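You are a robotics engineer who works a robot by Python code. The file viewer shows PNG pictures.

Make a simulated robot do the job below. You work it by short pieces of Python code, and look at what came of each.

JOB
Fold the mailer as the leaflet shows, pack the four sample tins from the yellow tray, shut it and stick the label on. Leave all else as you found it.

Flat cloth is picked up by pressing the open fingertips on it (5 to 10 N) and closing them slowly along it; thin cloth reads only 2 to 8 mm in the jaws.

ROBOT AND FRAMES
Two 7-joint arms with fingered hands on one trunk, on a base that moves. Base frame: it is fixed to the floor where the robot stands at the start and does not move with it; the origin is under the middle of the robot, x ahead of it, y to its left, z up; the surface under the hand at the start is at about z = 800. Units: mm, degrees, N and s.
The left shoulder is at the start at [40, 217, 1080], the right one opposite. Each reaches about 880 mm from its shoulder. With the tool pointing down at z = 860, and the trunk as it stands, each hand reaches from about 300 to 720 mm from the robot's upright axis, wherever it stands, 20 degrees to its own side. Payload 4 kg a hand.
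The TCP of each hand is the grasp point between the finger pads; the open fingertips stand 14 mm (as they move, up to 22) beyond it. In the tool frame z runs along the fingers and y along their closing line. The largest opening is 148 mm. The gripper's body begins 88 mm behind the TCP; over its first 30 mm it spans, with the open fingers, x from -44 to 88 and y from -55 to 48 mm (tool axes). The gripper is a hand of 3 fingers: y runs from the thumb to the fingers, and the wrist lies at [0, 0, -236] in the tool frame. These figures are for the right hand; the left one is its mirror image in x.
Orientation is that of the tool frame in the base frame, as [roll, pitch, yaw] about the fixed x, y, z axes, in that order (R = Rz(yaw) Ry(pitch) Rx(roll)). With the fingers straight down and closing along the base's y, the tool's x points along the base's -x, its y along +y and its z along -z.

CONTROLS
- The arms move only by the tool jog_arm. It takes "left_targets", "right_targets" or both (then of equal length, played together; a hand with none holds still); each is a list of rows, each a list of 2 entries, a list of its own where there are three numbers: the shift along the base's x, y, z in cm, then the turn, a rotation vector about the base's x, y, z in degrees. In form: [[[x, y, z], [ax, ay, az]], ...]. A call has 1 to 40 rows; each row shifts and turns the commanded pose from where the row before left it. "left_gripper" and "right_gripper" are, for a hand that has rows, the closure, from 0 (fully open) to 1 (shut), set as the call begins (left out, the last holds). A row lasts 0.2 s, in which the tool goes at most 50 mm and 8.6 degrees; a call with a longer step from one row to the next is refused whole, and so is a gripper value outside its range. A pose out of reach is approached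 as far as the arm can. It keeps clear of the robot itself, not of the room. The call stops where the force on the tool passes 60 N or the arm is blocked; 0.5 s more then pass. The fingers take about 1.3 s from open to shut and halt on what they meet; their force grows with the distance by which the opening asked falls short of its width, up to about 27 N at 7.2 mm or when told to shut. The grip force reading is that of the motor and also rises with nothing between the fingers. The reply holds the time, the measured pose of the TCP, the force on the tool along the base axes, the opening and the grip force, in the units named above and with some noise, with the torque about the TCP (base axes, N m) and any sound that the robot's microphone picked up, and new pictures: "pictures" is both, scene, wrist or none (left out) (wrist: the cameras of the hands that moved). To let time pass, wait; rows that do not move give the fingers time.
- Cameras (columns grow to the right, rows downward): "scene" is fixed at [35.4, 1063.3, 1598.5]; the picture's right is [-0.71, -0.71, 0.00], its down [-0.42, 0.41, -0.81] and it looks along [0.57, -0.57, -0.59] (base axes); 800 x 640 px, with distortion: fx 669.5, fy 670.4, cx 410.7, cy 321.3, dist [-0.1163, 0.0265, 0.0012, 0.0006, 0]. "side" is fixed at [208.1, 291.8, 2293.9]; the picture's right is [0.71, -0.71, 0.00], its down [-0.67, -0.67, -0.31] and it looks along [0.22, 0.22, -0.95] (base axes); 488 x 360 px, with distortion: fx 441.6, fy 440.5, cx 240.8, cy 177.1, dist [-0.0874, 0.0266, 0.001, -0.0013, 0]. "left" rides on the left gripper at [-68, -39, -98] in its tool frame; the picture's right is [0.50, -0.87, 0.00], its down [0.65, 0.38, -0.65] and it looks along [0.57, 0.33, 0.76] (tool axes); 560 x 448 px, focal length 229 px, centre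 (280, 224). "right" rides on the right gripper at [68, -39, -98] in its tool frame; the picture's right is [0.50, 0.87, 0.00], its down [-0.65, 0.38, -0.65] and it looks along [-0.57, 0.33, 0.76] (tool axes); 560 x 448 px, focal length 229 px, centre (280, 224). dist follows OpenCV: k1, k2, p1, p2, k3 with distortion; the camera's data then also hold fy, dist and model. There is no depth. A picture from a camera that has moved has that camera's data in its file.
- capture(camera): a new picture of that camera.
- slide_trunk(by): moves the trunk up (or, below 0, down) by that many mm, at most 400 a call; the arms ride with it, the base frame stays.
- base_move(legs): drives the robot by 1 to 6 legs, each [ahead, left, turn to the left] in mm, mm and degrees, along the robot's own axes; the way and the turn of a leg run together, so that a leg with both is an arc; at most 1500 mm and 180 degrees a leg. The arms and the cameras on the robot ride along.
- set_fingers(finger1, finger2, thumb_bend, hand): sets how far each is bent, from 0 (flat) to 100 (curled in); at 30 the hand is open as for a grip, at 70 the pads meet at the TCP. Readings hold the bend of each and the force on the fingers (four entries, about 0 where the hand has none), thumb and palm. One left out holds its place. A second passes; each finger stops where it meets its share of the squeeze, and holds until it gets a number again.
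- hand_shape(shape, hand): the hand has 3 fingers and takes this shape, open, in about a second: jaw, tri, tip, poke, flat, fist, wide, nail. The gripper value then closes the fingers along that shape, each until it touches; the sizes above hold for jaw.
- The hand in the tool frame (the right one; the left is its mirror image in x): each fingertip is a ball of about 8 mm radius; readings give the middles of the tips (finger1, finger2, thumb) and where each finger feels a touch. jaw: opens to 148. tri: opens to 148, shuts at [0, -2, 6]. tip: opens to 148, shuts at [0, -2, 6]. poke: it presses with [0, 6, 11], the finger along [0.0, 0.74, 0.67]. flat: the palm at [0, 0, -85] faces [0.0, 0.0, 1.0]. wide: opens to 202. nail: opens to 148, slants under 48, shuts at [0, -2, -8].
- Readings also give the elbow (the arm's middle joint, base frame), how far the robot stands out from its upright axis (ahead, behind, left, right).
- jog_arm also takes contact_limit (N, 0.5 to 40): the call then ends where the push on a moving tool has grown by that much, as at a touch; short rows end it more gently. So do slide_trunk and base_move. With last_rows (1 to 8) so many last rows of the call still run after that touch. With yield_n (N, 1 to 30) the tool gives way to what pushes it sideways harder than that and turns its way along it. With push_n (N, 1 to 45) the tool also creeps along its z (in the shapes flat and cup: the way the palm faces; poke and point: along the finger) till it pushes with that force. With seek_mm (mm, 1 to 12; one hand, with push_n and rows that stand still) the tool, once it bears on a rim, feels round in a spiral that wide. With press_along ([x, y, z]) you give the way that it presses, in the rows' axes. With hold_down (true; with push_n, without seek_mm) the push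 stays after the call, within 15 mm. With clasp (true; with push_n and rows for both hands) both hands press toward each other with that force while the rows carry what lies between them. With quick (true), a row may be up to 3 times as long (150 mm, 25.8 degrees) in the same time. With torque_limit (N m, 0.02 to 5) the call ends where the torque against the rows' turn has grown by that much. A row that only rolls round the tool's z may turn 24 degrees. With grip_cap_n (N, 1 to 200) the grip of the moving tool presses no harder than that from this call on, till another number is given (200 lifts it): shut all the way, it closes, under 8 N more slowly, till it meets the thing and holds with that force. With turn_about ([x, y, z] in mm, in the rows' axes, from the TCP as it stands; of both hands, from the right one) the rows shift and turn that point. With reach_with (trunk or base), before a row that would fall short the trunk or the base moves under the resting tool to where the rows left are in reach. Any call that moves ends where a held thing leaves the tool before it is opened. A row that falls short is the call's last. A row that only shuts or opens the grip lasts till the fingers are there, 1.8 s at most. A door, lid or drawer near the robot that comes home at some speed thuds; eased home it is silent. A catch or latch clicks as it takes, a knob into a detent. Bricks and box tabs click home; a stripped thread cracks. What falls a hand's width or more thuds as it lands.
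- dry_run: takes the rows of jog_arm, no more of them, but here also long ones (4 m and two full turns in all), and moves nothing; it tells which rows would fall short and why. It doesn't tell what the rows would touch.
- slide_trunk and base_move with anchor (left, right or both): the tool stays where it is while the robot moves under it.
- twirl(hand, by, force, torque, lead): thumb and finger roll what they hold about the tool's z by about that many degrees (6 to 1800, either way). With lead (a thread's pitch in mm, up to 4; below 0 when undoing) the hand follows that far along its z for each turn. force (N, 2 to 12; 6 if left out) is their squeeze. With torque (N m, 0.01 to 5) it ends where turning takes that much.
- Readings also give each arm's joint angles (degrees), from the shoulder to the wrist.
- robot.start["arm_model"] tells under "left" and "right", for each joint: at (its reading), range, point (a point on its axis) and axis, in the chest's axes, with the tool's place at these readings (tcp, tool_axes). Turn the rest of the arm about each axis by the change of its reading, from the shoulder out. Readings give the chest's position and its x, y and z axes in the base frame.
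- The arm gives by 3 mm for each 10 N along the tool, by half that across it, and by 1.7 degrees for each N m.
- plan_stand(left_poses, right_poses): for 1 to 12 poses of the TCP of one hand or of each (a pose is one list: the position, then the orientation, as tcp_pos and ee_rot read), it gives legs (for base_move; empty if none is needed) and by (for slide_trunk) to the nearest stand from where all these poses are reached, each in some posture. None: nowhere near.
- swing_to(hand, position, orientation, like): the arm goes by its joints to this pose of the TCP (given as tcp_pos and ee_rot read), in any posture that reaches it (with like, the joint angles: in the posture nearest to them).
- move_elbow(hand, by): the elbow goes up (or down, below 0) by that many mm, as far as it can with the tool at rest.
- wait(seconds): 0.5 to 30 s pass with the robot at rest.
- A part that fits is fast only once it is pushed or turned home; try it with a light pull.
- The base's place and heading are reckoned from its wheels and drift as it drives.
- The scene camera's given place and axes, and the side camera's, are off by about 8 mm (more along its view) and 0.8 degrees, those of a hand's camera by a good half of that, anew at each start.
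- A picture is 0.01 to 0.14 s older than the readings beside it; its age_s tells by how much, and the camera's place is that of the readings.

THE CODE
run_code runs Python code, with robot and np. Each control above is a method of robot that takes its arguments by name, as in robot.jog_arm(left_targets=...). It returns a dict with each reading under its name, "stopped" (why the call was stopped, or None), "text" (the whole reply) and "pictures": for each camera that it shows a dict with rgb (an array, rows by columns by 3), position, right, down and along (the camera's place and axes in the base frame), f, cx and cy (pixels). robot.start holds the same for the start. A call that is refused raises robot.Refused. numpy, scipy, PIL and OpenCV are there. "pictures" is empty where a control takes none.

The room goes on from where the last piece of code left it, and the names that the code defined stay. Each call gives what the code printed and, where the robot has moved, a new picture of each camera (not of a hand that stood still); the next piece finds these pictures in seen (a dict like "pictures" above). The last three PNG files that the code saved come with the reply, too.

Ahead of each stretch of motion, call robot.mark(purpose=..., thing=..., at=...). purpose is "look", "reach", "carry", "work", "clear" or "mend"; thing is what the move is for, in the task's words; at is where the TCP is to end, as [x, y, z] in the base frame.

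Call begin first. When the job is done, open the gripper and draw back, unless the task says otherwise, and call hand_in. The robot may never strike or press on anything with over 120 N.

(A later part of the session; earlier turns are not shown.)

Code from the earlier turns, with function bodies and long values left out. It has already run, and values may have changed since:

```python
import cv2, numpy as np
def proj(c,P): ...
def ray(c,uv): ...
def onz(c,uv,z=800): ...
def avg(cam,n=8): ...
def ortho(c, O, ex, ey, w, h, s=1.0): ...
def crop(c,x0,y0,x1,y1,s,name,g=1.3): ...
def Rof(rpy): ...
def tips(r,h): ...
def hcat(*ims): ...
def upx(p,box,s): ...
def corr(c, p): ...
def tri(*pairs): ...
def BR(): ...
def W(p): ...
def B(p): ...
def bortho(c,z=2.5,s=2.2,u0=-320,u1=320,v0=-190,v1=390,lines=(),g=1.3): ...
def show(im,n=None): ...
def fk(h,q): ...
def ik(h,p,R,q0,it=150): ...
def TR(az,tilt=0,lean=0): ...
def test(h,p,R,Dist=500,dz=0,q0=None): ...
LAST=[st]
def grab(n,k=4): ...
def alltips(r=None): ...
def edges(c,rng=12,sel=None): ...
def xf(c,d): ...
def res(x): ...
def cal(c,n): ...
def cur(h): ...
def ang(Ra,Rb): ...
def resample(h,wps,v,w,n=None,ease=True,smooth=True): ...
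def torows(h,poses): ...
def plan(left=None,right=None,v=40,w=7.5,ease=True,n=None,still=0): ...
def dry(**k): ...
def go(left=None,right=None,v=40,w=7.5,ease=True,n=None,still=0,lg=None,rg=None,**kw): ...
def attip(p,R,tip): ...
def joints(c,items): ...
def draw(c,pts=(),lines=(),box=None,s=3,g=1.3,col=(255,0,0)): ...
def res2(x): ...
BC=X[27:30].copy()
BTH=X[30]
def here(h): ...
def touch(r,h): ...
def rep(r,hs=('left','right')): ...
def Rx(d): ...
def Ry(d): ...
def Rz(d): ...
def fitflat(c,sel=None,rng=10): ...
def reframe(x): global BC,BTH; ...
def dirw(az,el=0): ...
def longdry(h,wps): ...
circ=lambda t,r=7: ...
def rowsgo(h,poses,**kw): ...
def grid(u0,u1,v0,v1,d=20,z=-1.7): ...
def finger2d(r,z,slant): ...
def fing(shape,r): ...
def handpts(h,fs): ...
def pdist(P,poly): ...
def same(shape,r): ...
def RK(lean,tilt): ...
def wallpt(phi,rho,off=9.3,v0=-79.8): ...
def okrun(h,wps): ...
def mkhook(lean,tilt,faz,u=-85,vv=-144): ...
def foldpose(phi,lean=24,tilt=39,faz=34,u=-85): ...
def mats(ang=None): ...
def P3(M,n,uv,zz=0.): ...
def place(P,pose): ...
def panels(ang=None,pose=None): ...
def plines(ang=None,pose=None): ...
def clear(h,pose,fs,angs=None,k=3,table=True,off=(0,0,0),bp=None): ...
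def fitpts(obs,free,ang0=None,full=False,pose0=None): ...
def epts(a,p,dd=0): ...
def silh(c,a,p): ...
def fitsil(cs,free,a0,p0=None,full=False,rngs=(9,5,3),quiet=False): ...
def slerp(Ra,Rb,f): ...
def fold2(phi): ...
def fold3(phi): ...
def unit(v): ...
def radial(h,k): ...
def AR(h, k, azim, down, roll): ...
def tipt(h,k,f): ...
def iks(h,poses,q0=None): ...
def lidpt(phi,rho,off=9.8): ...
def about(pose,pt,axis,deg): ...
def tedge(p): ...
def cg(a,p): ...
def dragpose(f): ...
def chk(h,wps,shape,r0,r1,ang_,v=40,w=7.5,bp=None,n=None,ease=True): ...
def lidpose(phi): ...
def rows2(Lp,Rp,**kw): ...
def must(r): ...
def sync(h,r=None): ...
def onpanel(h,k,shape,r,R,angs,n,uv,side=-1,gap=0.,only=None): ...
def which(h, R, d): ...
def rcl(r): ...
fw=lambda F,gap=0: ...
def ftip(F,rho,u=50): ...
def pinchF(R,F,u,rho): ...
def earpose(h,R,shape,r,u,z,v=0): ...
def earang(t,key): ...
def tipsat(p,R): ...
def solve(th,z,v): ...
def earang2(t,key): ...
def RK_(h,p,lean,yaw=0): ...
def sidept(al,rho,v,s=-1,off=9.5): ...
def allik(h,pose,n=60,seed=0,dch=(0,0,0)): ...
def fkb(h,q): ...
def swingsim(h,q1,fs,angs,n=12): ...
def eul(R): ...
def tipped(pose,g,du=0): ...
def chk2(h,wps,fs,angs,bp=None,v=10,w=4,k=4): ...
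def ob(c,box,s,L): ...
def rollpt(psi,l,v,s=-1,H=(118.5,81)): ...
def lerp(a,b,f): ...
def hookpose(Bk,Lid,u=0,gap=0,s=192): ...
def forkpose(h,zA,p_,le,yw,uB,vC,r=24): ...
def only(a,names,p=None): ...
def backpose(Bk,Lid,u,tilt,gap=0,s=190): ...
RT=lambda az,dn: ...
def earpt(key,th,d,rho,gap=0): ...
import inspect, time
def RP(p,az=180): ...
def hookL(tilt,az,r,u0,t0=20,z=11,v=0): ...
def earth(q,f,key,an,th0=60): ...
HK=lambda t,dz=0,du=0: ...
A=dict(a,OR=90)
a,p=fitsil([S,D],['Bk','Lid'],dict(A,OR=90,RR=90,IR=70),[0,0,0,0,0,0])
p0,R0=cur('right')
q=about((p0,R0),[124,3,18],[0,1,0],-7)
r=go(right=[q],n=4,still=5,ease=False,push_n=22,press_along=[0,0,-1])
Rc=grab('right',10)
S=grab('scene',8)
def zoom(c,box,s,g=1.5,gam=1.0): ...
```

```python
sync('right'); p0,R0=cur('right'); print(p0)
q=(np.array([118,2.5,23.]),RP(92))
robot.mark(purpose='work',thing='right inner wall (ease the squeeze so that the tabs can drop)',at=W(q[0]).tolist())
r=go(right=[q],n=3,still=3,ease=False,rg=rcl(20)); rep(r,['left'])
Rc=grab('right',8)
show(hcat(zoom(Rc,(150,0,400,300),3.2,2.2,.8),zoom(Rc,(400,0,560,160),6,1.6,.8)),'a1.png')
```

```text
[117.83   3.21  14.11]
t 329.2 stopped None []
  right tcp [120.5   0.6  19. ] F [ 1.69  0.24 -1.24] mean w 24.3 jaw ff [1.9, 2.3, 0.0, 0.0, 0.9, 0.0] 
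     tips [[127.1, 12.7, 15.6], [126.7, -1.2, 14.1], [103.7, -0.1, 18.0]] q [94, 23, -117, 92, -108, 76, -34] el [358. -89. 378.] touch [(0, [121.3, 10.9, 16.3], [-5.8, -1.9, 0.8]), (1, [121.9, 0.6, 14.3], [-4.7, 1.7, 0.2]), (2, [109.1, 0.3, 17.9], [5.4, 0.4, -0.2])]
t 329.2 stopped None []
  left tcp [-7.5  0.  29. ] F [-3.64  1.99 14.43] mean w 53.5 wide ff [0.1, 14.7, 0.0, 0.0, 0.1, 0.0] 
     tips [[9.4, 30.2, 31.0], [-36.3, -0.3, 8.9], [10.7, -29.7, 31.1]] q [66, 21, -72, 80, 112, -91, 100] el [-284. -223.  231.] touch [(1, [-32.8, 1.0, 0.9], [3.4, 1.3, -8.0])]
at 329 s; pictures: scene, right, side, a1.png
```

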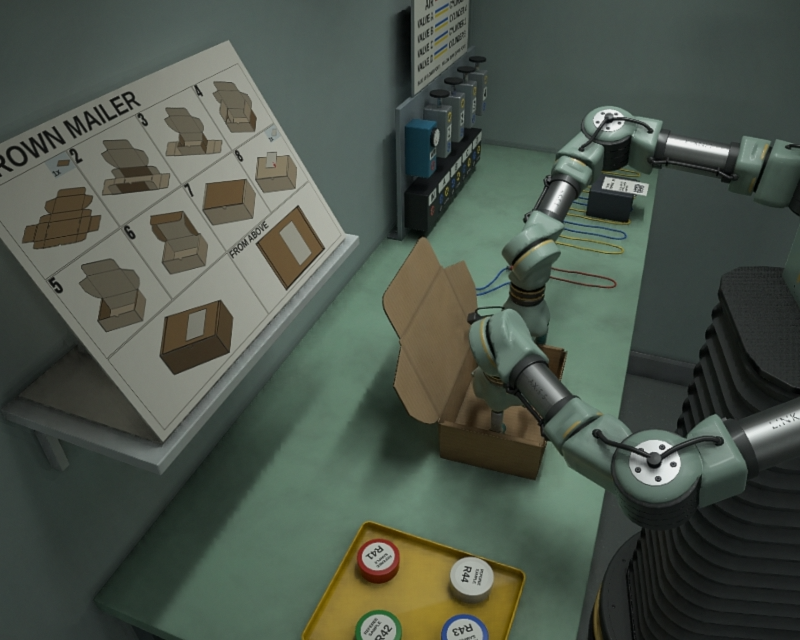

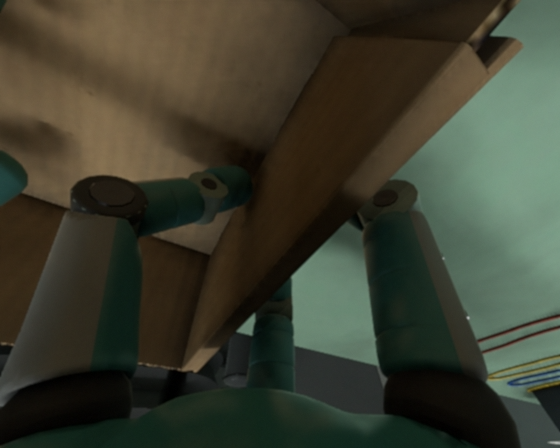

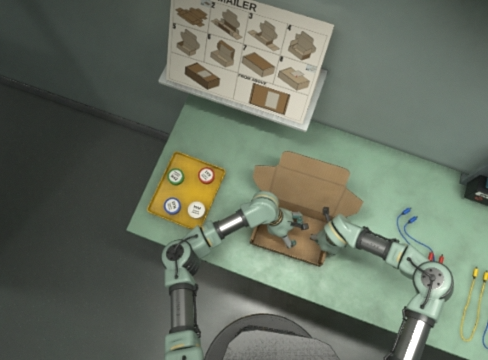

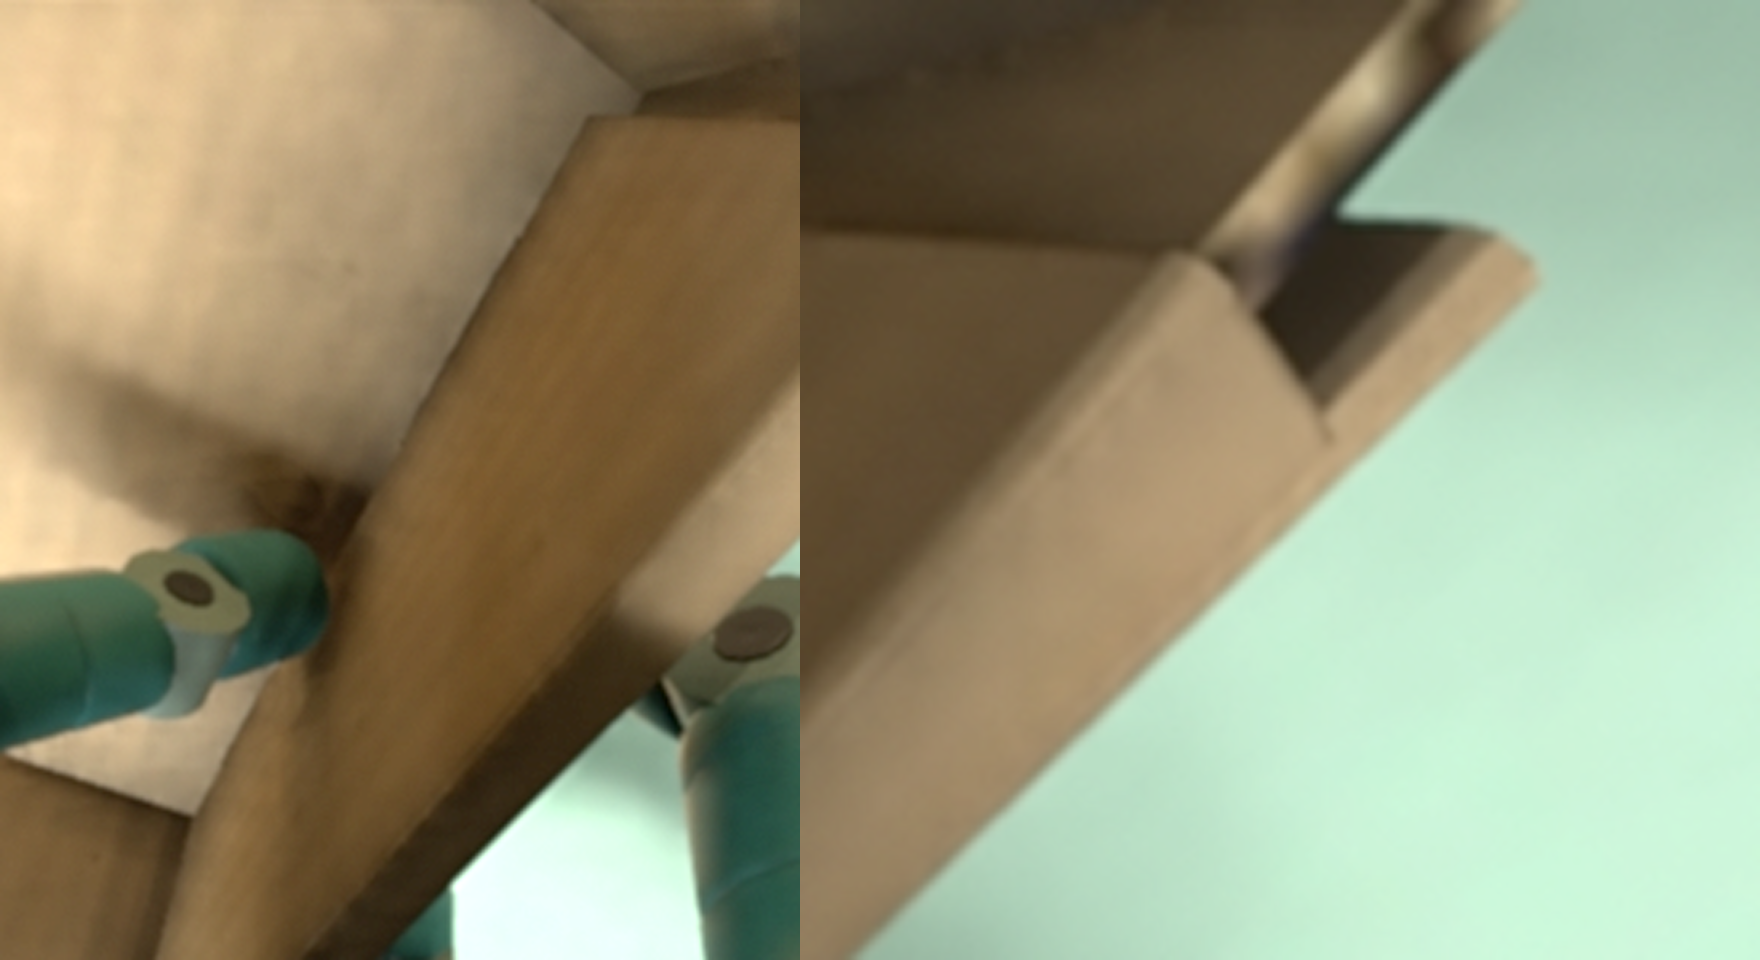

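```python
sync('right'); p0,R0=cur('right')
r=go(right=[(p0+[0,0,1],R0)],n=1,still=2,ease=False,rg=rcl(25)); rep(r,['left'])
Rc=grab('right',8)
show(hcat(zoom(Rc,(150,0,400,300),3.2,2.2,.8),zoom(Rc,(400,0,560,160),6,1.6,.8)),'a1.png')
```

```text
t 331.0 stopped None []
  right tcp [121.4   1.6  19.1] F [-0.04  0.13  0.07] mean w 34.4 jaw ff [0.0, 0.0, 0.0, 0.0, 0.0, 0.1] 
     tips [[133.8, 22.6, 12.4], [134.3, -21.2, 14.1], [96.4, 1.4, 13.2]] q [94, 23, -117, 92, -108, 76, -34] el [358. -83. 376.] touch None
t 331.0 stopped None []
  left tcp [-7.3 -0.4 29.2] F [-2.97  1.39 14.42] mean w 53.6 wide ff [0.1, 14.8, 0.0, 0.0, 0.0, 0.0] 
     tips [[9.6, 29.7, 31.2], [-36.0, -0.7, 9.0], [10.9, -30.2, 31.4]] q [66, 21, -72, 80, 112, -91, 100] el [-284. -223.  231.] touch [(1, [-32.6, 0.3, 1.6], [3.5, 1.0, -7.4])]
at 331 s; pictures: scene, right, side, a1.png
```

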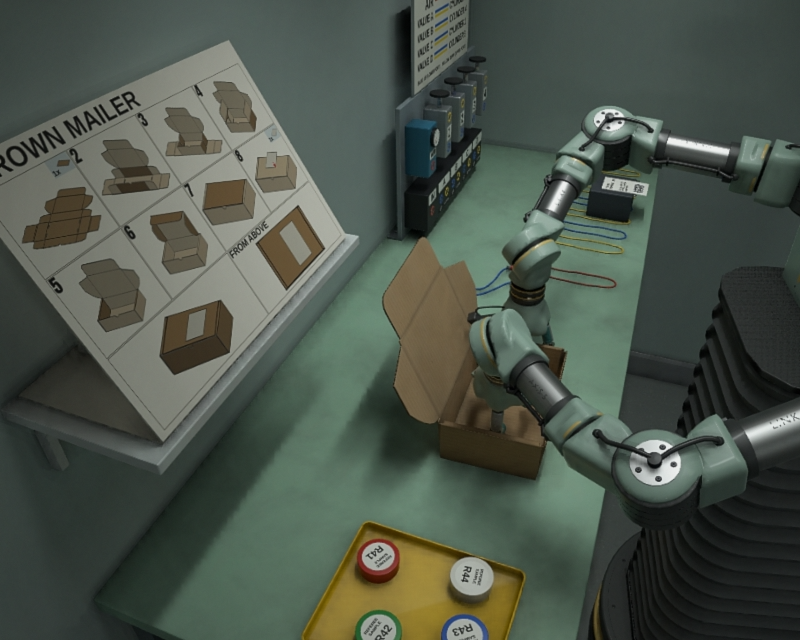

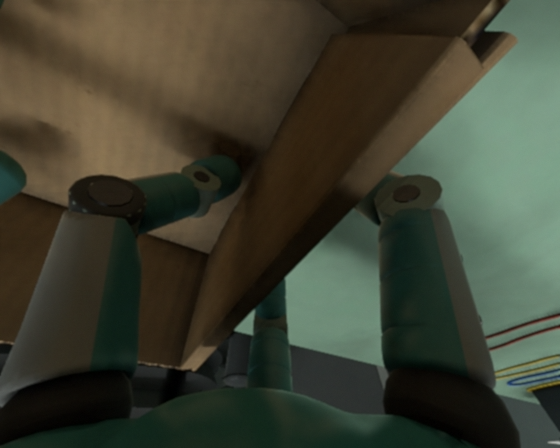

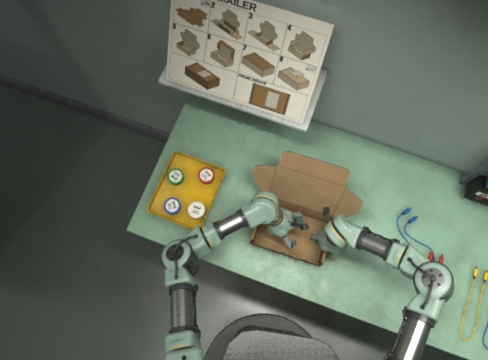

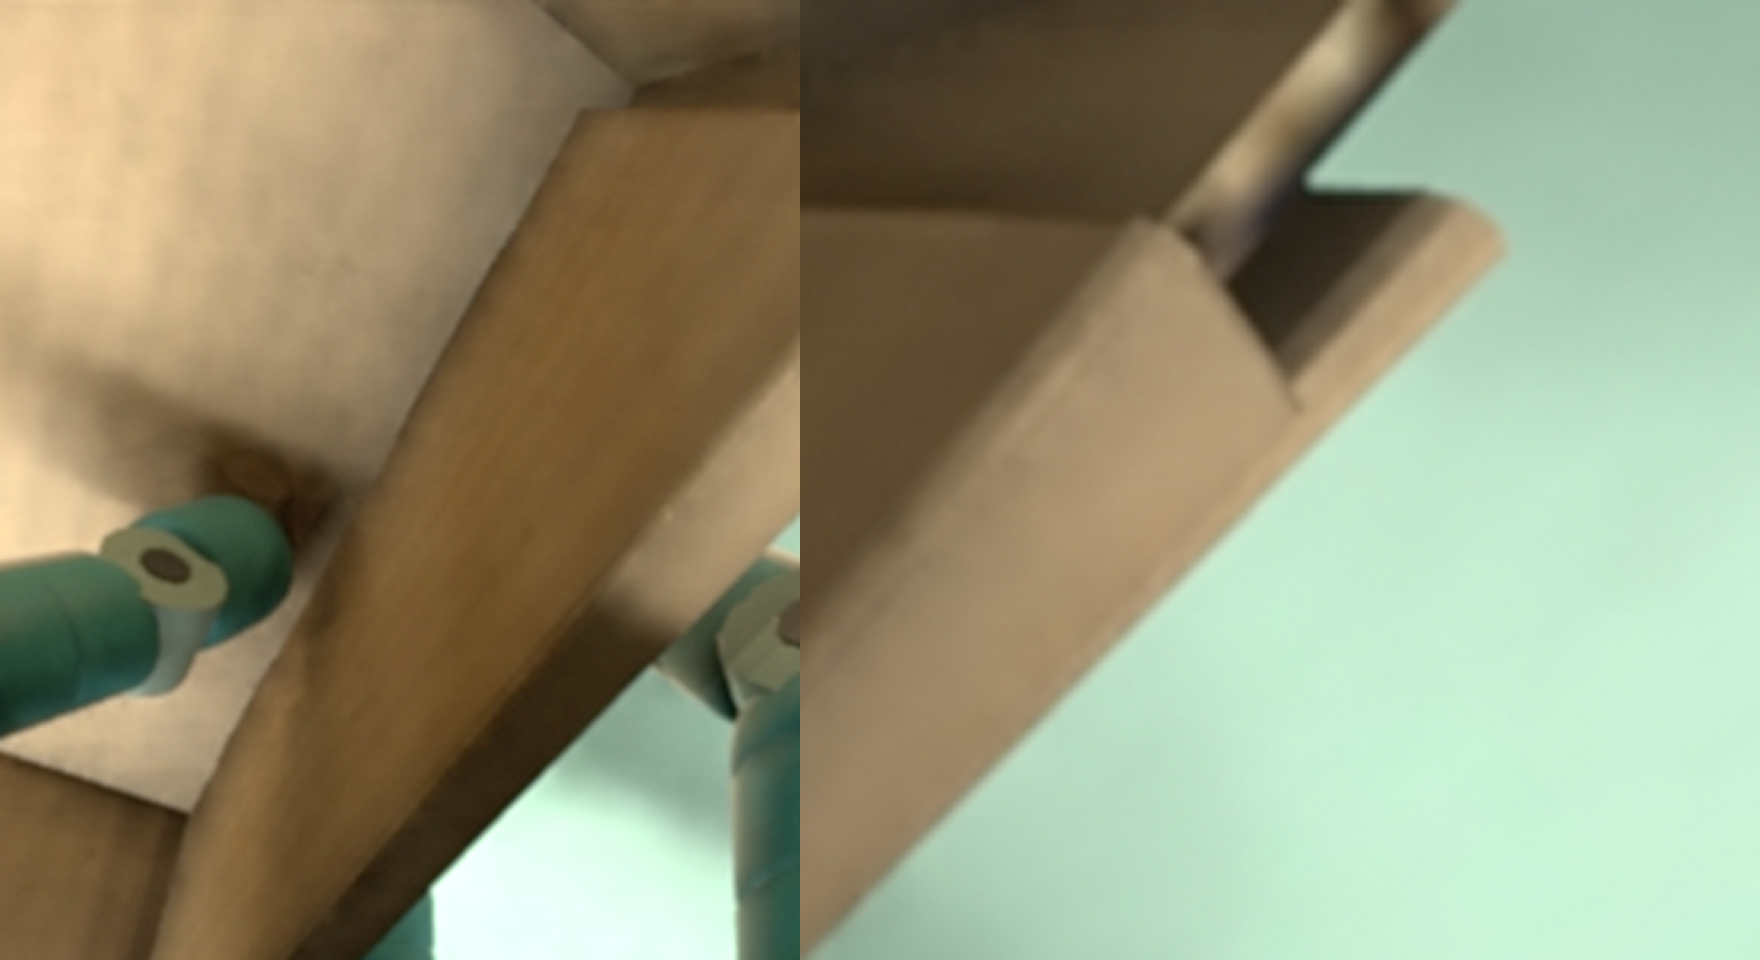

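```python
def onplane(c,px,n,d):
    o=B(c['position']); q=B(onz(c,px,BC[2])); dv=q-o; n=np.array(n,float); t=(d-o@n)/(dv@n); return o+t*dv
print('cam',B(Rc['position']).round(1))
for nm,px in (('roof inner far',(456.7,37)),('roof outer far',(483.3,68.3)),('outer wall top far',(517,41)),('roof inner near',(183,367)),('roof outer near',(197,370))):
    print(nm,[onplane(Rc,px,[0,0,1],z).round(1).tolist() for z in (75,77,79,81)])
print('foot',onplane(Rc,(150+582/3.2,112/3.2),[0,0,1],3).round(1),onplane(Rc,(150+630/3.2,75/3.2),[0,0,1],1.5).round(1),onplane(Rc,(150+190/3.2,812/3.2),[0,0,1],1.5).round(1))
```

```text
cam [ 89.5  65.1 112.9]
roof inner far [[110.5, 75.7, 75.0], [109.4, 75.1, 77.0], [108.3, 74.5, 79.0], [107.2, 74.0, 81.0]]
roof outer far [[117.0, 75.6, 75.0], [115.6, 75.0, 77.0], [114.1, 74.4, 79.0], [112.7, 73.9, 81.0]]
outer wall top far [[117.8, 79.5, 75.0], [116.3, 78.7, 77.0], [114.8, 78.0, 79.0], [113.3, 77.2, 81.0]]
roof inner near [[113.9, -67.2, 75.0], [112.6, -60.2, 77.0], [111.3, -53.2, 79.0], [110.1, -46.2, 81.0]]
roof outer near [[121.2, -68.4, 75.0], [119.5, -61.4, 77.0], [117.9, -54.3, 79.0], [116.2, -47.3, 81.0]]
foot [109.6  72.3   3. ] [112.6  77.8   1.5] [111.8 -69.8   1.5]
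at 331 s; pictures: none, as the robot has not moved
```

```python
sync('right'); F25=fing('jaw',25); TM25=(tipt('right',0,F25)+tipt('right',1,F25))/2
w=[attip(x,RP(90),TM25) for x in ([134,1,60],[133,1,88],[125,1,96],[116,1,94],[115,1,90])]
robot.mark(purpose='reach',thing='top of the right inner wall',at=W(w[-1][0]).tolist())
r=must(go(right=w,v=18,rg=rcl(25)))
robot.mark(purpose='work',thing='press the right inner wall down till its tabs click',at=W(w[-1][0]+[0,0,-5]).tolist())
r=go(right=here('right'),n=6,push_n=16,press_along=[0,0,-1])
Rc=grab('right',8)
show(zoom(Rc,(100,40,460,400),2.6,1.8,.8),'a1.png')
```

```text
t 333.0 stopped None []
  right tcp [100.9  -1.1  96.8] F [ 0.98  0.18 -0.7 ]  w 34.4 jaw ff [0.0, 0.0, 0.0, 0.0, 0.0, 0.1] 
     tips [[113.4, 19.8, 90.1], [113.5, -24.0, 91.4], [75.8, -1.0, 91.2]] q [102, 22, -114, 94, -104, 83, -36] el [356. -88. 424.] touch None
t 334.9 stopped None ['heard: click, click']
  right tcp [100.   -1.6  90.3] F [ 0.56 -1.36 12.15] mean w 34.0 jaw ff [6.1, 11.3, 0.0, 0.0, 0.1, 0.0] 
     tips [[112.5, 19.4, 83.6], [112.6, -24.4, 85.0], [75.0, -1.5, 84.7]] q [101, 22, -114, 93, -104, 82, -36] el [349. -89. 419.] touch [(0, [110.6, 18.4, 74.6], [-1.9, -1.0, -9.0]), (1, [110.7, -22.5, 75.4], [-1.9, 1.9, -9.6])]
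at 335 s; pictures: scene, right, side, a1.png
```

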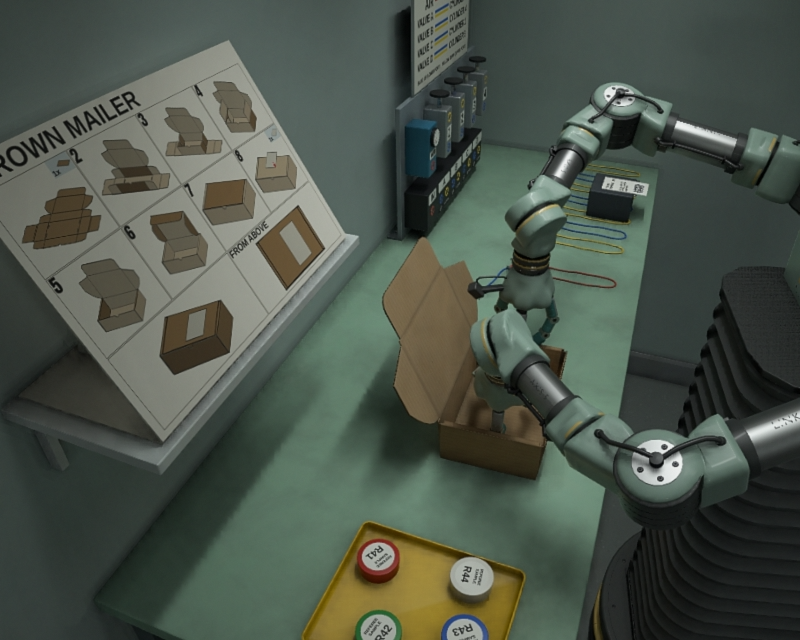

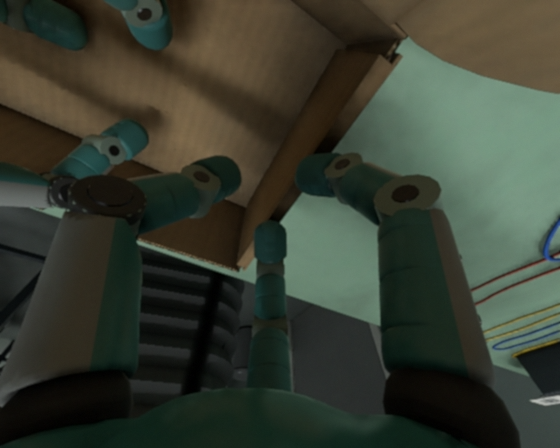

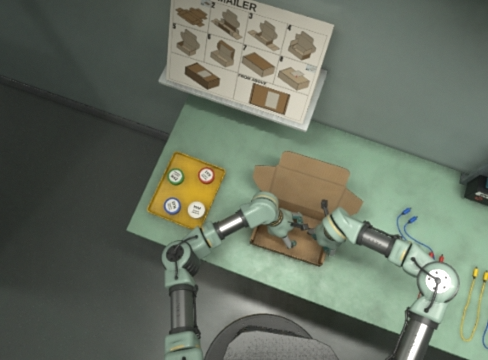

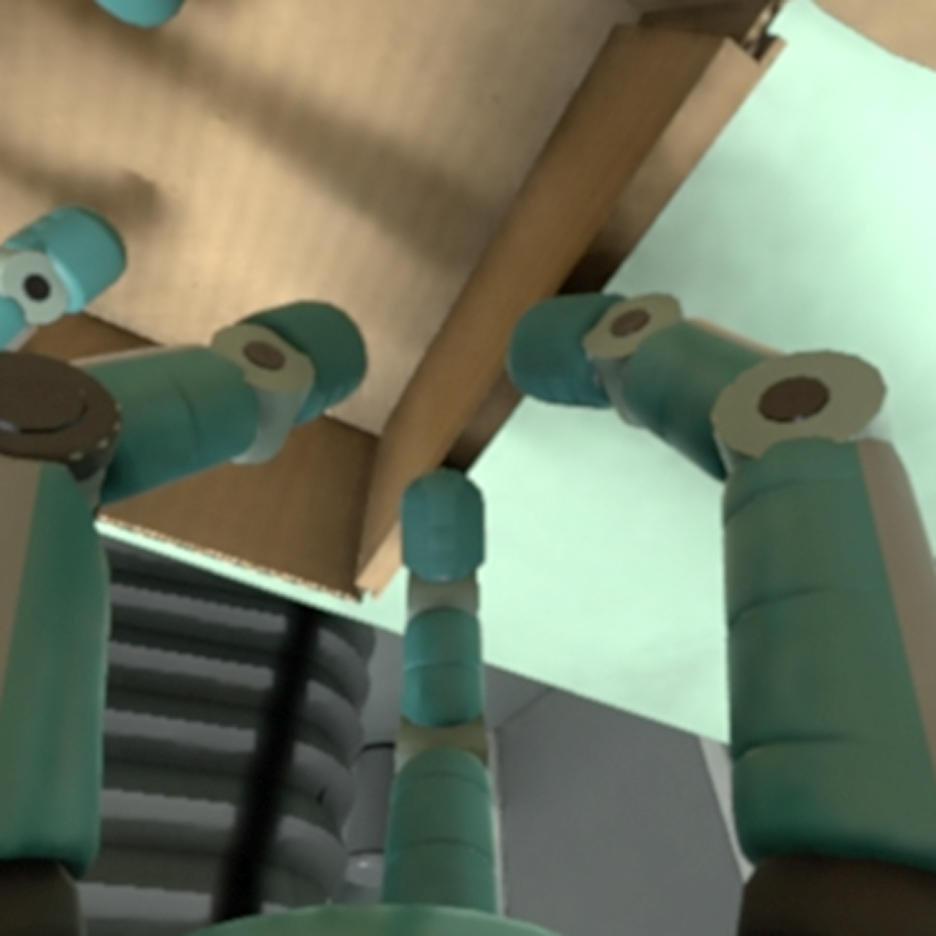

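```python
S=grab('scene',8); D=grab('side',8)
A=dict(A,OR=90,RR=90,IR=90,FR=90,BRr=90)
a,p=fitsil([S,D],['Bk','Lid','F','DL','DR'],A,[0,0,0,0,0,0])
show(hcat(zoom(S,(300,510,540,640),4.5,1.2),zoom(D,(140,145,235,240),6.15,1.0)),'a1.png')
show(zoom(S,(0,30,370,450),2.6,1.3),'a2.png')
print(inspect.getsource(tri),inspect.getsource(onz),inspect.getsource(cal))
print(BC,BTH)
```

```text
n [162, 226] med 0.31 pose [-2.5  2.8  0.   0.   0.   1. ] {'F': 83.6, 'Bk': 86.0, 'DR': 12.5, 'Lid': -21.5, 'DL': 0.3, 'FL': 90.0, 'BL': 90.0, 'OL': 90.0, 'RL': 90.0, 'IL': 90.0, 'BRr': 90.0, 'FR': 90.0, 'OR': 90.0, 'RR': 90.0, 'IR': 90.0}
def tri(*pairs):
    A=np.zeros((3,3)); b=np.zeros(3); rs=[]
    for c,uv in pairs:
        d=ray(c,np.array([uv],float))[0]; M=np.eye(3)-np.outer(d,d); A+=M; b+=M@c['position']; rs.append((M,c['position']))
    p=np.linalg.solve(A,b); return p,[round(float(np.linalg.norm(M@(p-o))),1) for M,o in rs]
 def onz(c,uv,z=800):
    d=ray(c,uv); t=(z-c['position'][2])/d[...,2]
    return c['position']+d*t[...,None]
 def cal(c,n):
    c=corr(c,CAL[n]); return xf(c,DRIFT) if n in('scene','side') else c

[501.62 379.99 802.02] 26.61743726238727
at 335 s; pictures: a1.png, a2.png
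```

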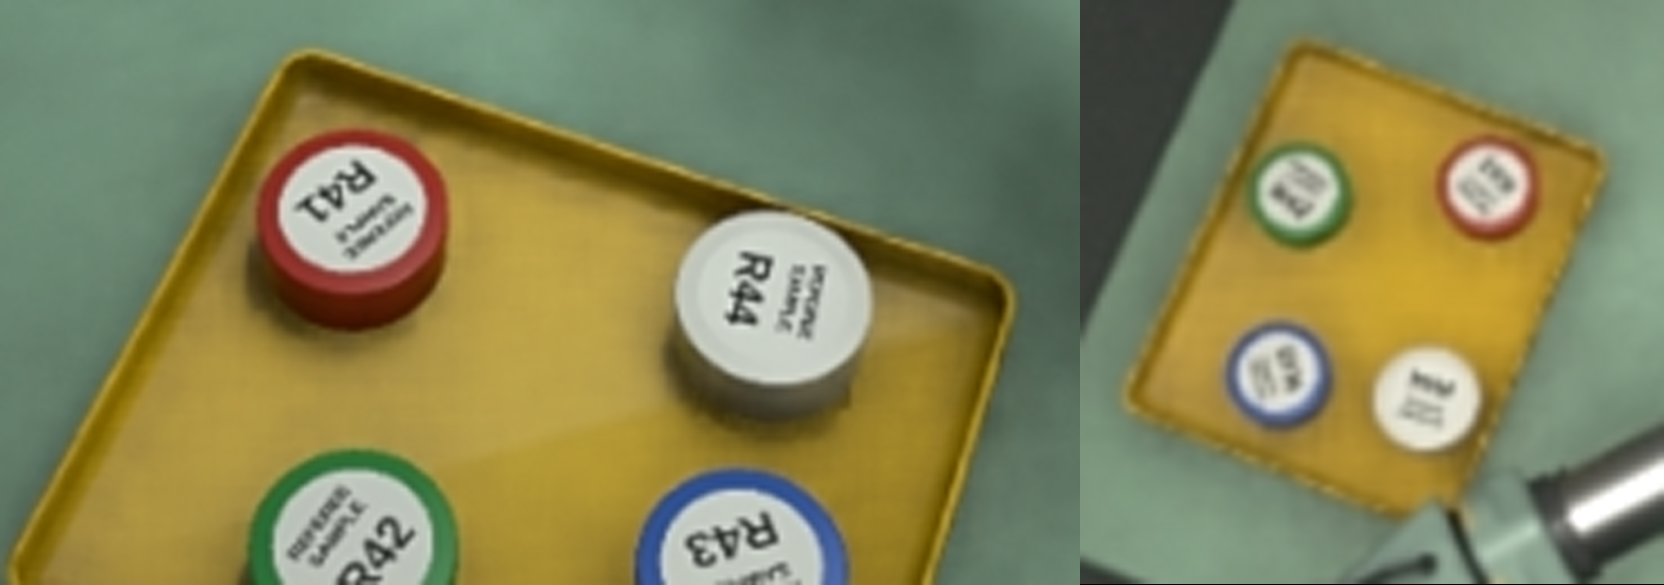

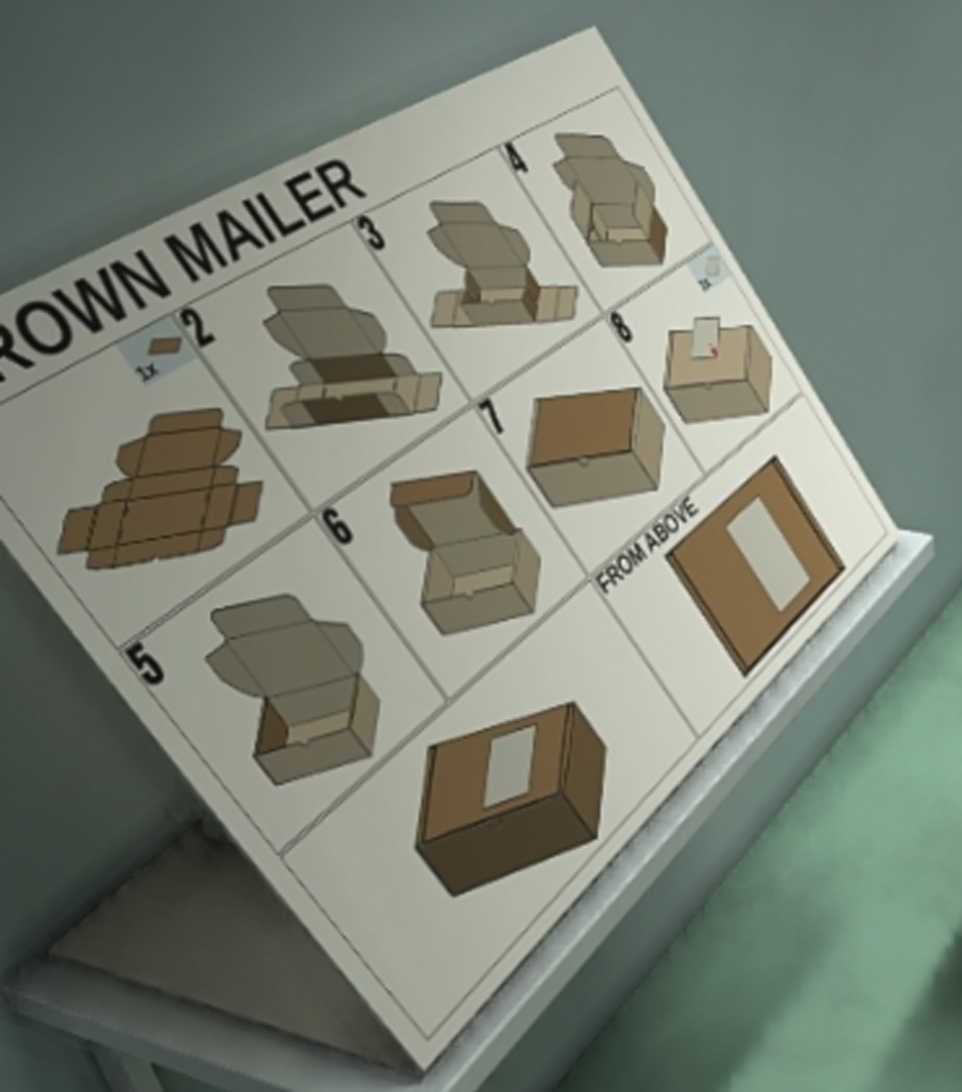

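```python
reframe([p[0],p[1],p[5]]); A=dict(a)
fS=lambda x,y:(300+(x+.5)/4.5-.5,510+(y+.5)/4.5-.5); fD=lambda x,y:(140+(x-1080+.5)/6.15-.5,145+(y+.5)/6.15-.5)
TIN={}
for nm,s_,d_ in (('red',(352,208),(1488,186)),('white',(773,297),(1428,397)),('green',(353,542),(1299,192)),('blue',(741,565),(1279,374))):
    P,e=tri((S,fS(*s_)),(D,fD(*d_))); TIN[nm]=P; print(nm,P.round(1),B(P).round(1),e)
# widths
for nm,l,r_ in (('red',(257,215),(448,215)),('white',(675,300),(872,300)),('green',(248,545),(458,545))):
    print(nm,np.linalg.norm(onz(S,fS(*l),TIN[nm][2])-onz(S,fS(*r_),TIN[nm][2])).round(1))
print('tray',[B(tri((S,fS(*a_)),(D,fD(*b_)))[0]).round().tolist() for a_,b_ in(((300,45),(1607,153)),((1018,275),(1452,535)))],[B(onz(D,fD(*b_),815)).round().tolist() for b_ in((1297,35),(1118,402))])
circ=lambda c,r_,z:[np.array([[c[0]+r_*np.cos(t),c[1]+r_*np.sin(t),z] for t in np.linspace(0,2*np.pi,25)])]
L=sum([circ(P,27.5,P[2])+circ(P,27.5,803) for P in TIN.values()],[])
show(hcat(draw(S,[],L,(300,510,540,640),4.5,1.2),draw(D,[],L,(140,145,235,240),6.15,1.0)),'a1.png')
print('chest',B(LAST[0]['chest position']).round(),'shelf',B([680,530,1120]).round(),B([491,940,1120]).round())
```

```text
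red [434.4 729.1 826.8] [-338.    99.6   24.8] [0.2, 0.2]
white [327.  662.5 826. ] [-328.8  -26.5   24. ] [0.6, 0.6]
green [355.4 801.1 827.2] [-438.4   63.    25.2] [0.0, 0.0]
blue [277.3 730.3 825.4] [-411.9  -39.1   23.3] [0.1, 0.1]
red 56.9
white 57.3
green 57.1
tray [[-282.0, 139.0, 17.0], [-292.0, -93.0, 12.0]] [[-477.0, 155.0, 13.0], [-494.0, -80.0, 13.0]]
chest [  90. -529.  365.] shelf [-48. 225. 318.] [-499.  248.  318.]
at 335 s; pictures: a1.png
```

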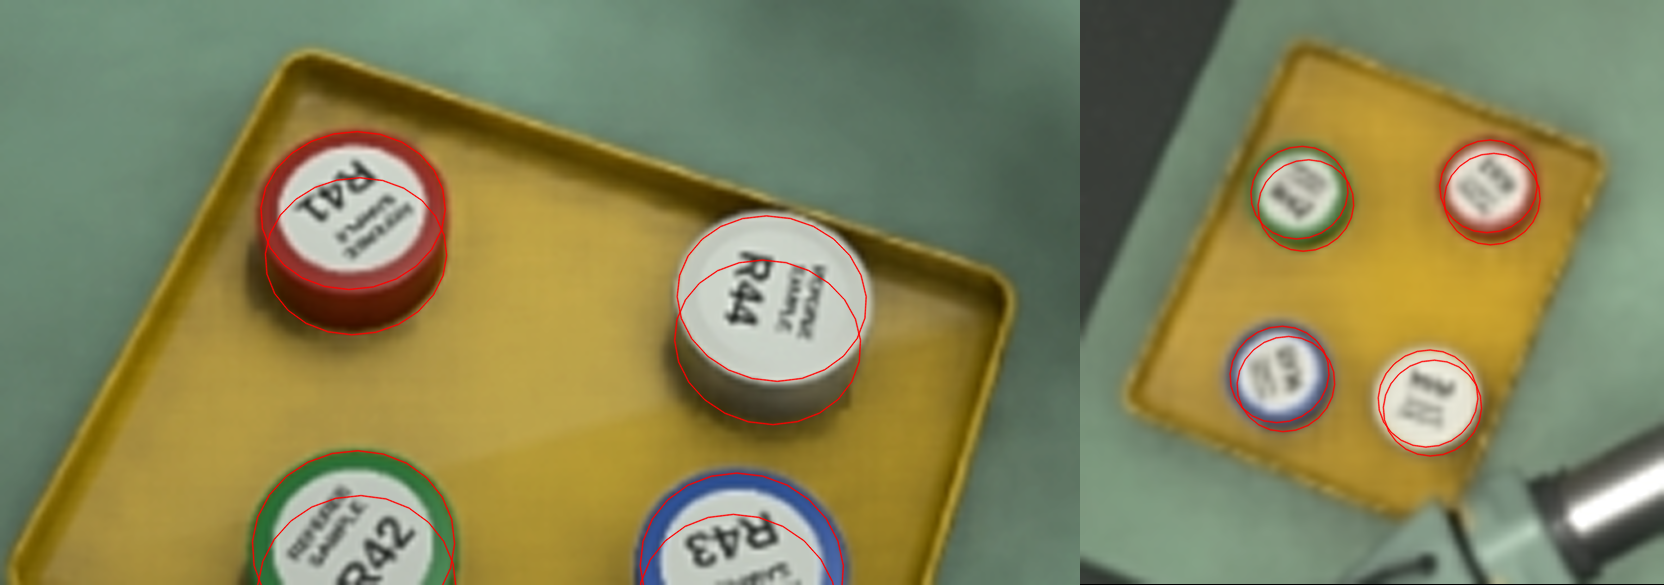

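```python
from scipy.optimize import minimize
F42=fing('wide',42); print([np.round(x,1).tolist() for x in F42])
HP,HR,HN=handpts('left',[F42]*3); PN=panels(A); WALLS=[PN[k] for k in('F','Bk','IL','IR','Lid','DL','DR')]
def cyl(P,c,r=28,z1=24.5):
    dr=np.hypot(P[:,0]-c[0],P[:,1]-c[1])-r; dz=P[:,2]-z1
    return np.where((dr>0)&(dz>0),np.hypot(dr,dz),np.maximum(dr,dz))
def lay(x,verbose=False):
    X=np.reshape(x,(4,3)); out=[]
    for i,(u,v,az) in enumerate(X):
        P=np.array([u,v,20.])+HP@TR(az).T
        w=min((pdist(P,W_)-HR).min() for W_ in WALLS)-2.5
        t=min([(cyl(P,X[j])-HR).min()-1 for j in range(i)]+[50]); g=min([np.hypot(*(X[i,:2]-X[j,:2]))-56 for j in range(i)]+[50])
        out+= [w,t,g]
    return np.array(out)
cands={'diamond':[(0,37,90),(0,-37,30),(62,0,0),(-62,0,60)],'rhomb':[(44,32,90),(-36,32,90),(4,-28,30),(-64,-14,60)],'sq':[(40,34,90),(-40,34,90),(30,-28,15),(-40,-28,45)]}
for k,c0 in cands.items():
    s=minimize(lambda x:np.log(np.exp(-lay(x)/1.0).sum()),np.ravel(c0).astype(float),method='L-BFGS-B',options=dict(maxiter=25,eps=0.2))
    print(k,s.x.reshape(4,3).round().tolist(),lay(s.x).round(1).tolist())
for nm,P in TIN.items():
    q=B(P); print(nm,iks('left',[(np.array([-200,0,130.]),TR(90)),(np.array([q[0],q[1],120.]),TR(90)),(np.array([q[0],q[1],20.]),TR(90))])[1:])
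```

```text
[[40.0, -95.0], [63.4, -45.2], [51.2, -14.0], [42.0, 6.0]]
diamond [[0.0, 41.0, 90.0], [0.0, -41.0, 30.0], [62.0, -0.0, -0.0], [-62.0, -0.0, 60.0]] [-5.8, 50.0, 50.0, -3.1, -3.8, 25.1, 5.4, 5.6, 18.1, 5.4, 5.6, 18.1]
rhomb [[43.0, 33.0, 90.0], [-31.0, 33.0, 90.0], [11.0, -37.0, 30.0], [-66.0, -12.0, 60.0]] [1.3, 50.0, 50.0, 1.9, 2.6, 17.7, 0.8, 1.3, 20.6, 0.8, 1.0, 1.7]
sq [[45.0, 37.0, 90.0], [-29.0, 32.0, 92.0], [26.0, -39.0, 31.0], [-53.0, -29.0, 41.0]] [-2.4, 50.0, 50.0, 1.2, 1.9, 18.4, -2.6, -2.6, 22.5, -2.1, -2.5, 8.9]
red [([87, 13, -64, 10, 99, -109, 22], 12, [-241, -181, 361]), ([79, 10, -40, 5, 70, -96, 12], 20, [-233, -181, 317])]
white [([79, 44, -72, 78, 122, -122, 64], 0, [-404, -293, 321]), ([66, 42, -68, 74, 108, -111, 55], 0, [-392, -299, 262])]
green [([83, 22, -31, 16, 71, -115, 15], 17, [-305, -209, 349]), ([78, 19, -22, 5, 54, -96, 2], 25, [-291, -204, 320])]
blue [([77, 49, -68, 69, 120, -122, 50], 0, [-422, -316, 320]), ([66, 46, -64, 65, 107, -109, 41], 0, [-410, -318, 266])]
at 335 s; pictures: none, as the robot has not moved
```

```python
F40w=fing('wide',40); HP,HR,HN=handpts('left',[F40w]*3)
def tinpose(c,k,d,tilt=8,zlow=13.0,r=36):
    # finger k points (from the tin's middle) to azimuth d, the wrist leans that way too
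    a0=np.degrees(np.arctan2(*(TR(0)@radial('left',k))[1::-1])); R=TR(d-a0,tilt,d+180)
    f=fing('wide',r); T=np.array([tipt('left',j,f) for j in range(3)])@R.T
    return np.array([c[0]-T[:,0].mean(),c[1]-T[:,1].mean(),zlow-T[:,2].min()]),R
def lay(x,ks):
    X=np.reshape(x,(4,3)); out=[]
    for i,(u,v,d) in enumerate(X):
        q=tinpose((u,v),ks[i],d); P=q[0]+HP@q[1].T
        w=min((pdist(P,W_)-HR).min() for W_ in WALLS)-2.5
        t=min([(cyl(P,X[j])-HR).min()-1 for j in range(i)]+[50]); g=min([np.hypot(*(X[i,:2]-X[j,:2]))-56 for j in range(i)]+[50])
        out+= [w,t,min(g,v-28+74.5-5,74.5-v-28,111.5-abs(u)-28-5)]
    return np.array(out)
cands={'diamond':([(0,40,270),(0,-37,90),(64,0,180),(-64,0,0)],(2,1,2,2)),'rhomb':([(46,34,270),(-34,34,270),(8,-34,90),(-68,-18,0)],(2,2,1,2)),'rhomb2':([(48,34,260),(-48,34,280),(0,-32,90),(0,38,270)],(2,2,1,2)),'sq':([(48,34,250),(-48,34,290),(42,-30,140),(-42,-30,40)],(2,2,1,1))}
for k,(c0,ks) in cands.items():
    s=minimize(lambda x:np.log(np.exp(-lay(x,ks)/1.0).sum()),np.ravel(c0).astype(float),method='L-BFGS-B',options=dict(maxiter=25,eps=0.2))
    print(k,s.x.reshape(4,3).round().tolist(),lay(s.x,ks).round(1).tolist())
```

```text
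diamond [[0.0, 45.0, 270.0], [0.0, -42.0, 90.0], [64.0, 0.0, 180.0], [-64.0, 0.0, 0.0]] [-1.5, 50.0, 1.9, 3.2, -1.4, -0.8, 11.3, 6.5, 14.5, 7.5, 6.5, 14.5]
rhomb [[42.0, 36.0, 273.0], [-32.0, 38.0, 270.0], [11.0, -37.0, 95.0], [-71.0, -8.0, -0.0]] [4.2, 50.0, 10.2, 5.0, 5.6, 8.5, 4.6, 4.2, 4.9, 4.0, 4.2, 4.8]
rhomb2 [[46.0, 34.0, 260.0], [-48.0, 32.0, 277.0], [0.0, -42.0, 90.0], [-1.0, 48.0, 270.0]] [-4.5, 50.0, 12.5, -6.0, 25.9, 14.3, 3.6, 14.3, -0.4, -5.4, -0.9, -6.2]
sq [[38.0, 26.0, 252.0], [-38.0, 28.0, 285.0], [42.0, -47.0, 150.0], [-42.0, -47.0, 30.0]] [2.2, 50.0, 20.9, 2.3, 17.9, 19.0, -4.8, 20.4, -5.0, -4.8, 8.9, -5.0]
at 335 s; pictures: none, as the robot has not moved
```

```python
im1=bortho(D,z=14,s=3,u0=-520,u1=-260,v0=-120,v1=180,g=1.0); im2=bortho(S,z=14,s=3,u0=-520,u1=-260,v0=-120,v1=180,g=1.2)
for im in (im1,im2):
    for u in range(-500,-260,20): cv2.line(im,(int((u+520)*3),0),(int((u+520)*3),900),(0,0,255) if u%100==0 else (120,120,255),1)
    for v in range(-100,180,20): cv2.line(im,(0,int((180-v)*3)),(780,int((180-v)*3)),(0,0,255) if v%100==0 else (120,120,255),1)
show(hcat(im1,im2),'a1.png')
```

```text
at 335 s; pictures: a1.png
```

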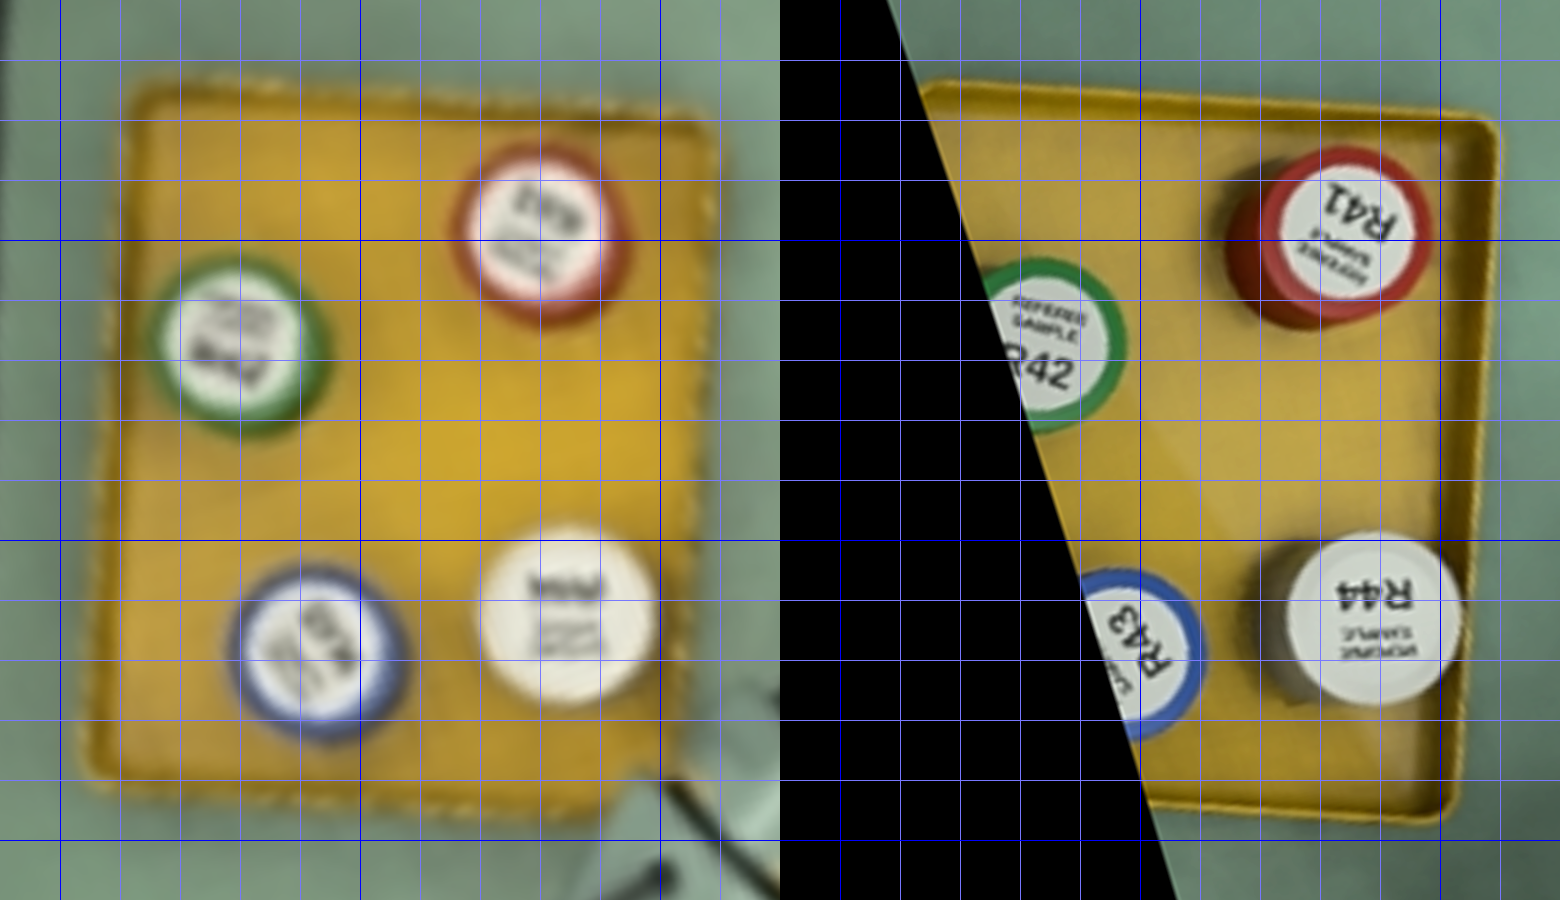

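```python
TC_=np.array([[-280,140],[-295,-93],[-491,-81],[-475,153.]]); RIM=[np.array([[*TC_[i],0],[*TC_[(i+1)%4],0],[*TC_[(i+1)%4],14.5],[*TC_[i],14.5]]) for i in range(4)]
TB_={k:B(P) for k,P in TIN.items()}
F45=fing('wide',45); HP5,HR5,_=handpts('left',[F45]*3)
def tinpose(c,k,d,tilt=8,dl=0,zlow=13.0,r=36):
    a0=np.degrees(np.arctan2(*(TR(0)@radial('left',k))[1::-1])); R=TR(d-a0,tilt,d+dl+180)
    f=fing('wide',r); T=np.array([tipt('left',j,f) for j in range(3)])@R.T
    return np.array([c[0]-T[:,0].mean(),c[1]-T[:,1].mean(),zlow-T[:,2].min()]),R
def pickclear(nm,k,d,others,tilt=8,dl=0):
    q=tinpose(TB_[nm],k,d,tilt,dl); P=q[0]+HP5@q[1].T
    return round(min((pdist(P,W_)-HR5).min() for W_ in RIM)-2.5,1),round(min([(cyl(P,TB_[o])-HR5).min()-1 for o in others]+[50]),1),q
for nm,k,ds,oth,tilt,dl in (('red',2,(260,270,280,290),['white','green','blue'],8,0),('green',2,(245,255,265),['white','blue'],9,0),('green',2,(245,255,265),['white','blue'],9,20),('white',1,(50,60,70,80),['blue'],8,0),('blue',1,(70,80,90,100),['white'],8,0),('white',0,(290,300,310,320),[],8,0),('blue',0,(330,345,0),[],8,0)):
    for d in ds:
        c1,c2,q=pickclear(nm,k,d,oth,tilt,dl); sol=iks('left',[(np.array([-200,0,130.]),q[1]),(q[0]+[0,0,90],q[1]),q])
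        print(nm,d,dl,c1,c2,sol[1][1],sol[2][:2])
```

```text
red 260 0 3.1 33.7 0 ([75, 19, -62, 23, 94, -94, 10], 0)
red 270 0 6.5 30.7 0 ([75, 20, -64, 26, 95, -94, 22], 0)
red 280 0 2.3 31.0 0 ([75, 21, -67, 29, 95, -93, 34], 0)
red 290 0 -2.0 30.5 0 ([75, 21, -69, 29, 95, -93, 45], 0)
green 245 0 3.7 33.7 1 ([77, 25, -56, 11, 95, -91, -24], 7)
green 255 0 -0.9 25.2 0 ([77, 24, -58, 11, 94, -90, -14], 4)
green 265 0 -3.8 18.2 0 ([77, 25, -60, 13, 95, -90, -2], 0)
green 245 20 4.6 33.0 0 ([77, 24, -56, 11, 91, -90, -23], 0)
green 255 20 0.2 24.5 0 ([74, 27, -59, 22, 92, -92, -6], 0)
green 265 20 -2.4 17.6 0 ([74, 28, -61, 25, 93, -92, 7], 0)
white 50 0 -2.4 5.7 0 ([55, 27, -34, 68, 104, -152, -30], 0)
white 60 0 2.1 1.5 0 ([57, 29, -40, 66, 105, -146, -23], 0)
white 70 0 -3.0 0.1 0 ([59, 31, -44, 65, 107, -141, -16], 0)
white 80 0 -5.6 1.6 0 ([61, 32, -49, 63, 109, -137, -8], 0)
blue 70 0 3.2 33.4 0 ([59, 34, -36, 56, 98, -139, -32], 0)
blue 80 0 8.7 25.3 0 ([61, 35, -41, 54, 101, -135, -24], 0)
blue 90 0 10.6 17.4 0 ([63, 36, -46, 52, 104, -131, -16], 0)
blue 100 0 4.8 10.2 0 ([64, 37, -50, 51, 106, -128, -8], 0)
white 290 0 0.6 50 0 ([50, 38, -39, 85, 95, -125, -39], 0)
white 300 0 -0.7 50 0 ([52, 39, -44, 85, 96, -124, -28], 0)
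white 310 0 -6.6 50 0 ([54, 40, -48, 84, 96, -123, -18], 0)
white 320 0 -10.4 50 0 ([56, 40, -52, 83, 97, -122, -7], 0)
blue 330 0 10.3 50 0 ([56, 45, -49, 75, 96, -117, -11], 0)
blue 345 0 2.1 50 0 ([60, 45, -55, 73, 97, -117, 4], 0)
blue 0 0 -3.2 50 0 ([63, 45, -60, 71, 100, -116, 19], 0)
at 335 s; pictures: none, as the robot has not moved
```

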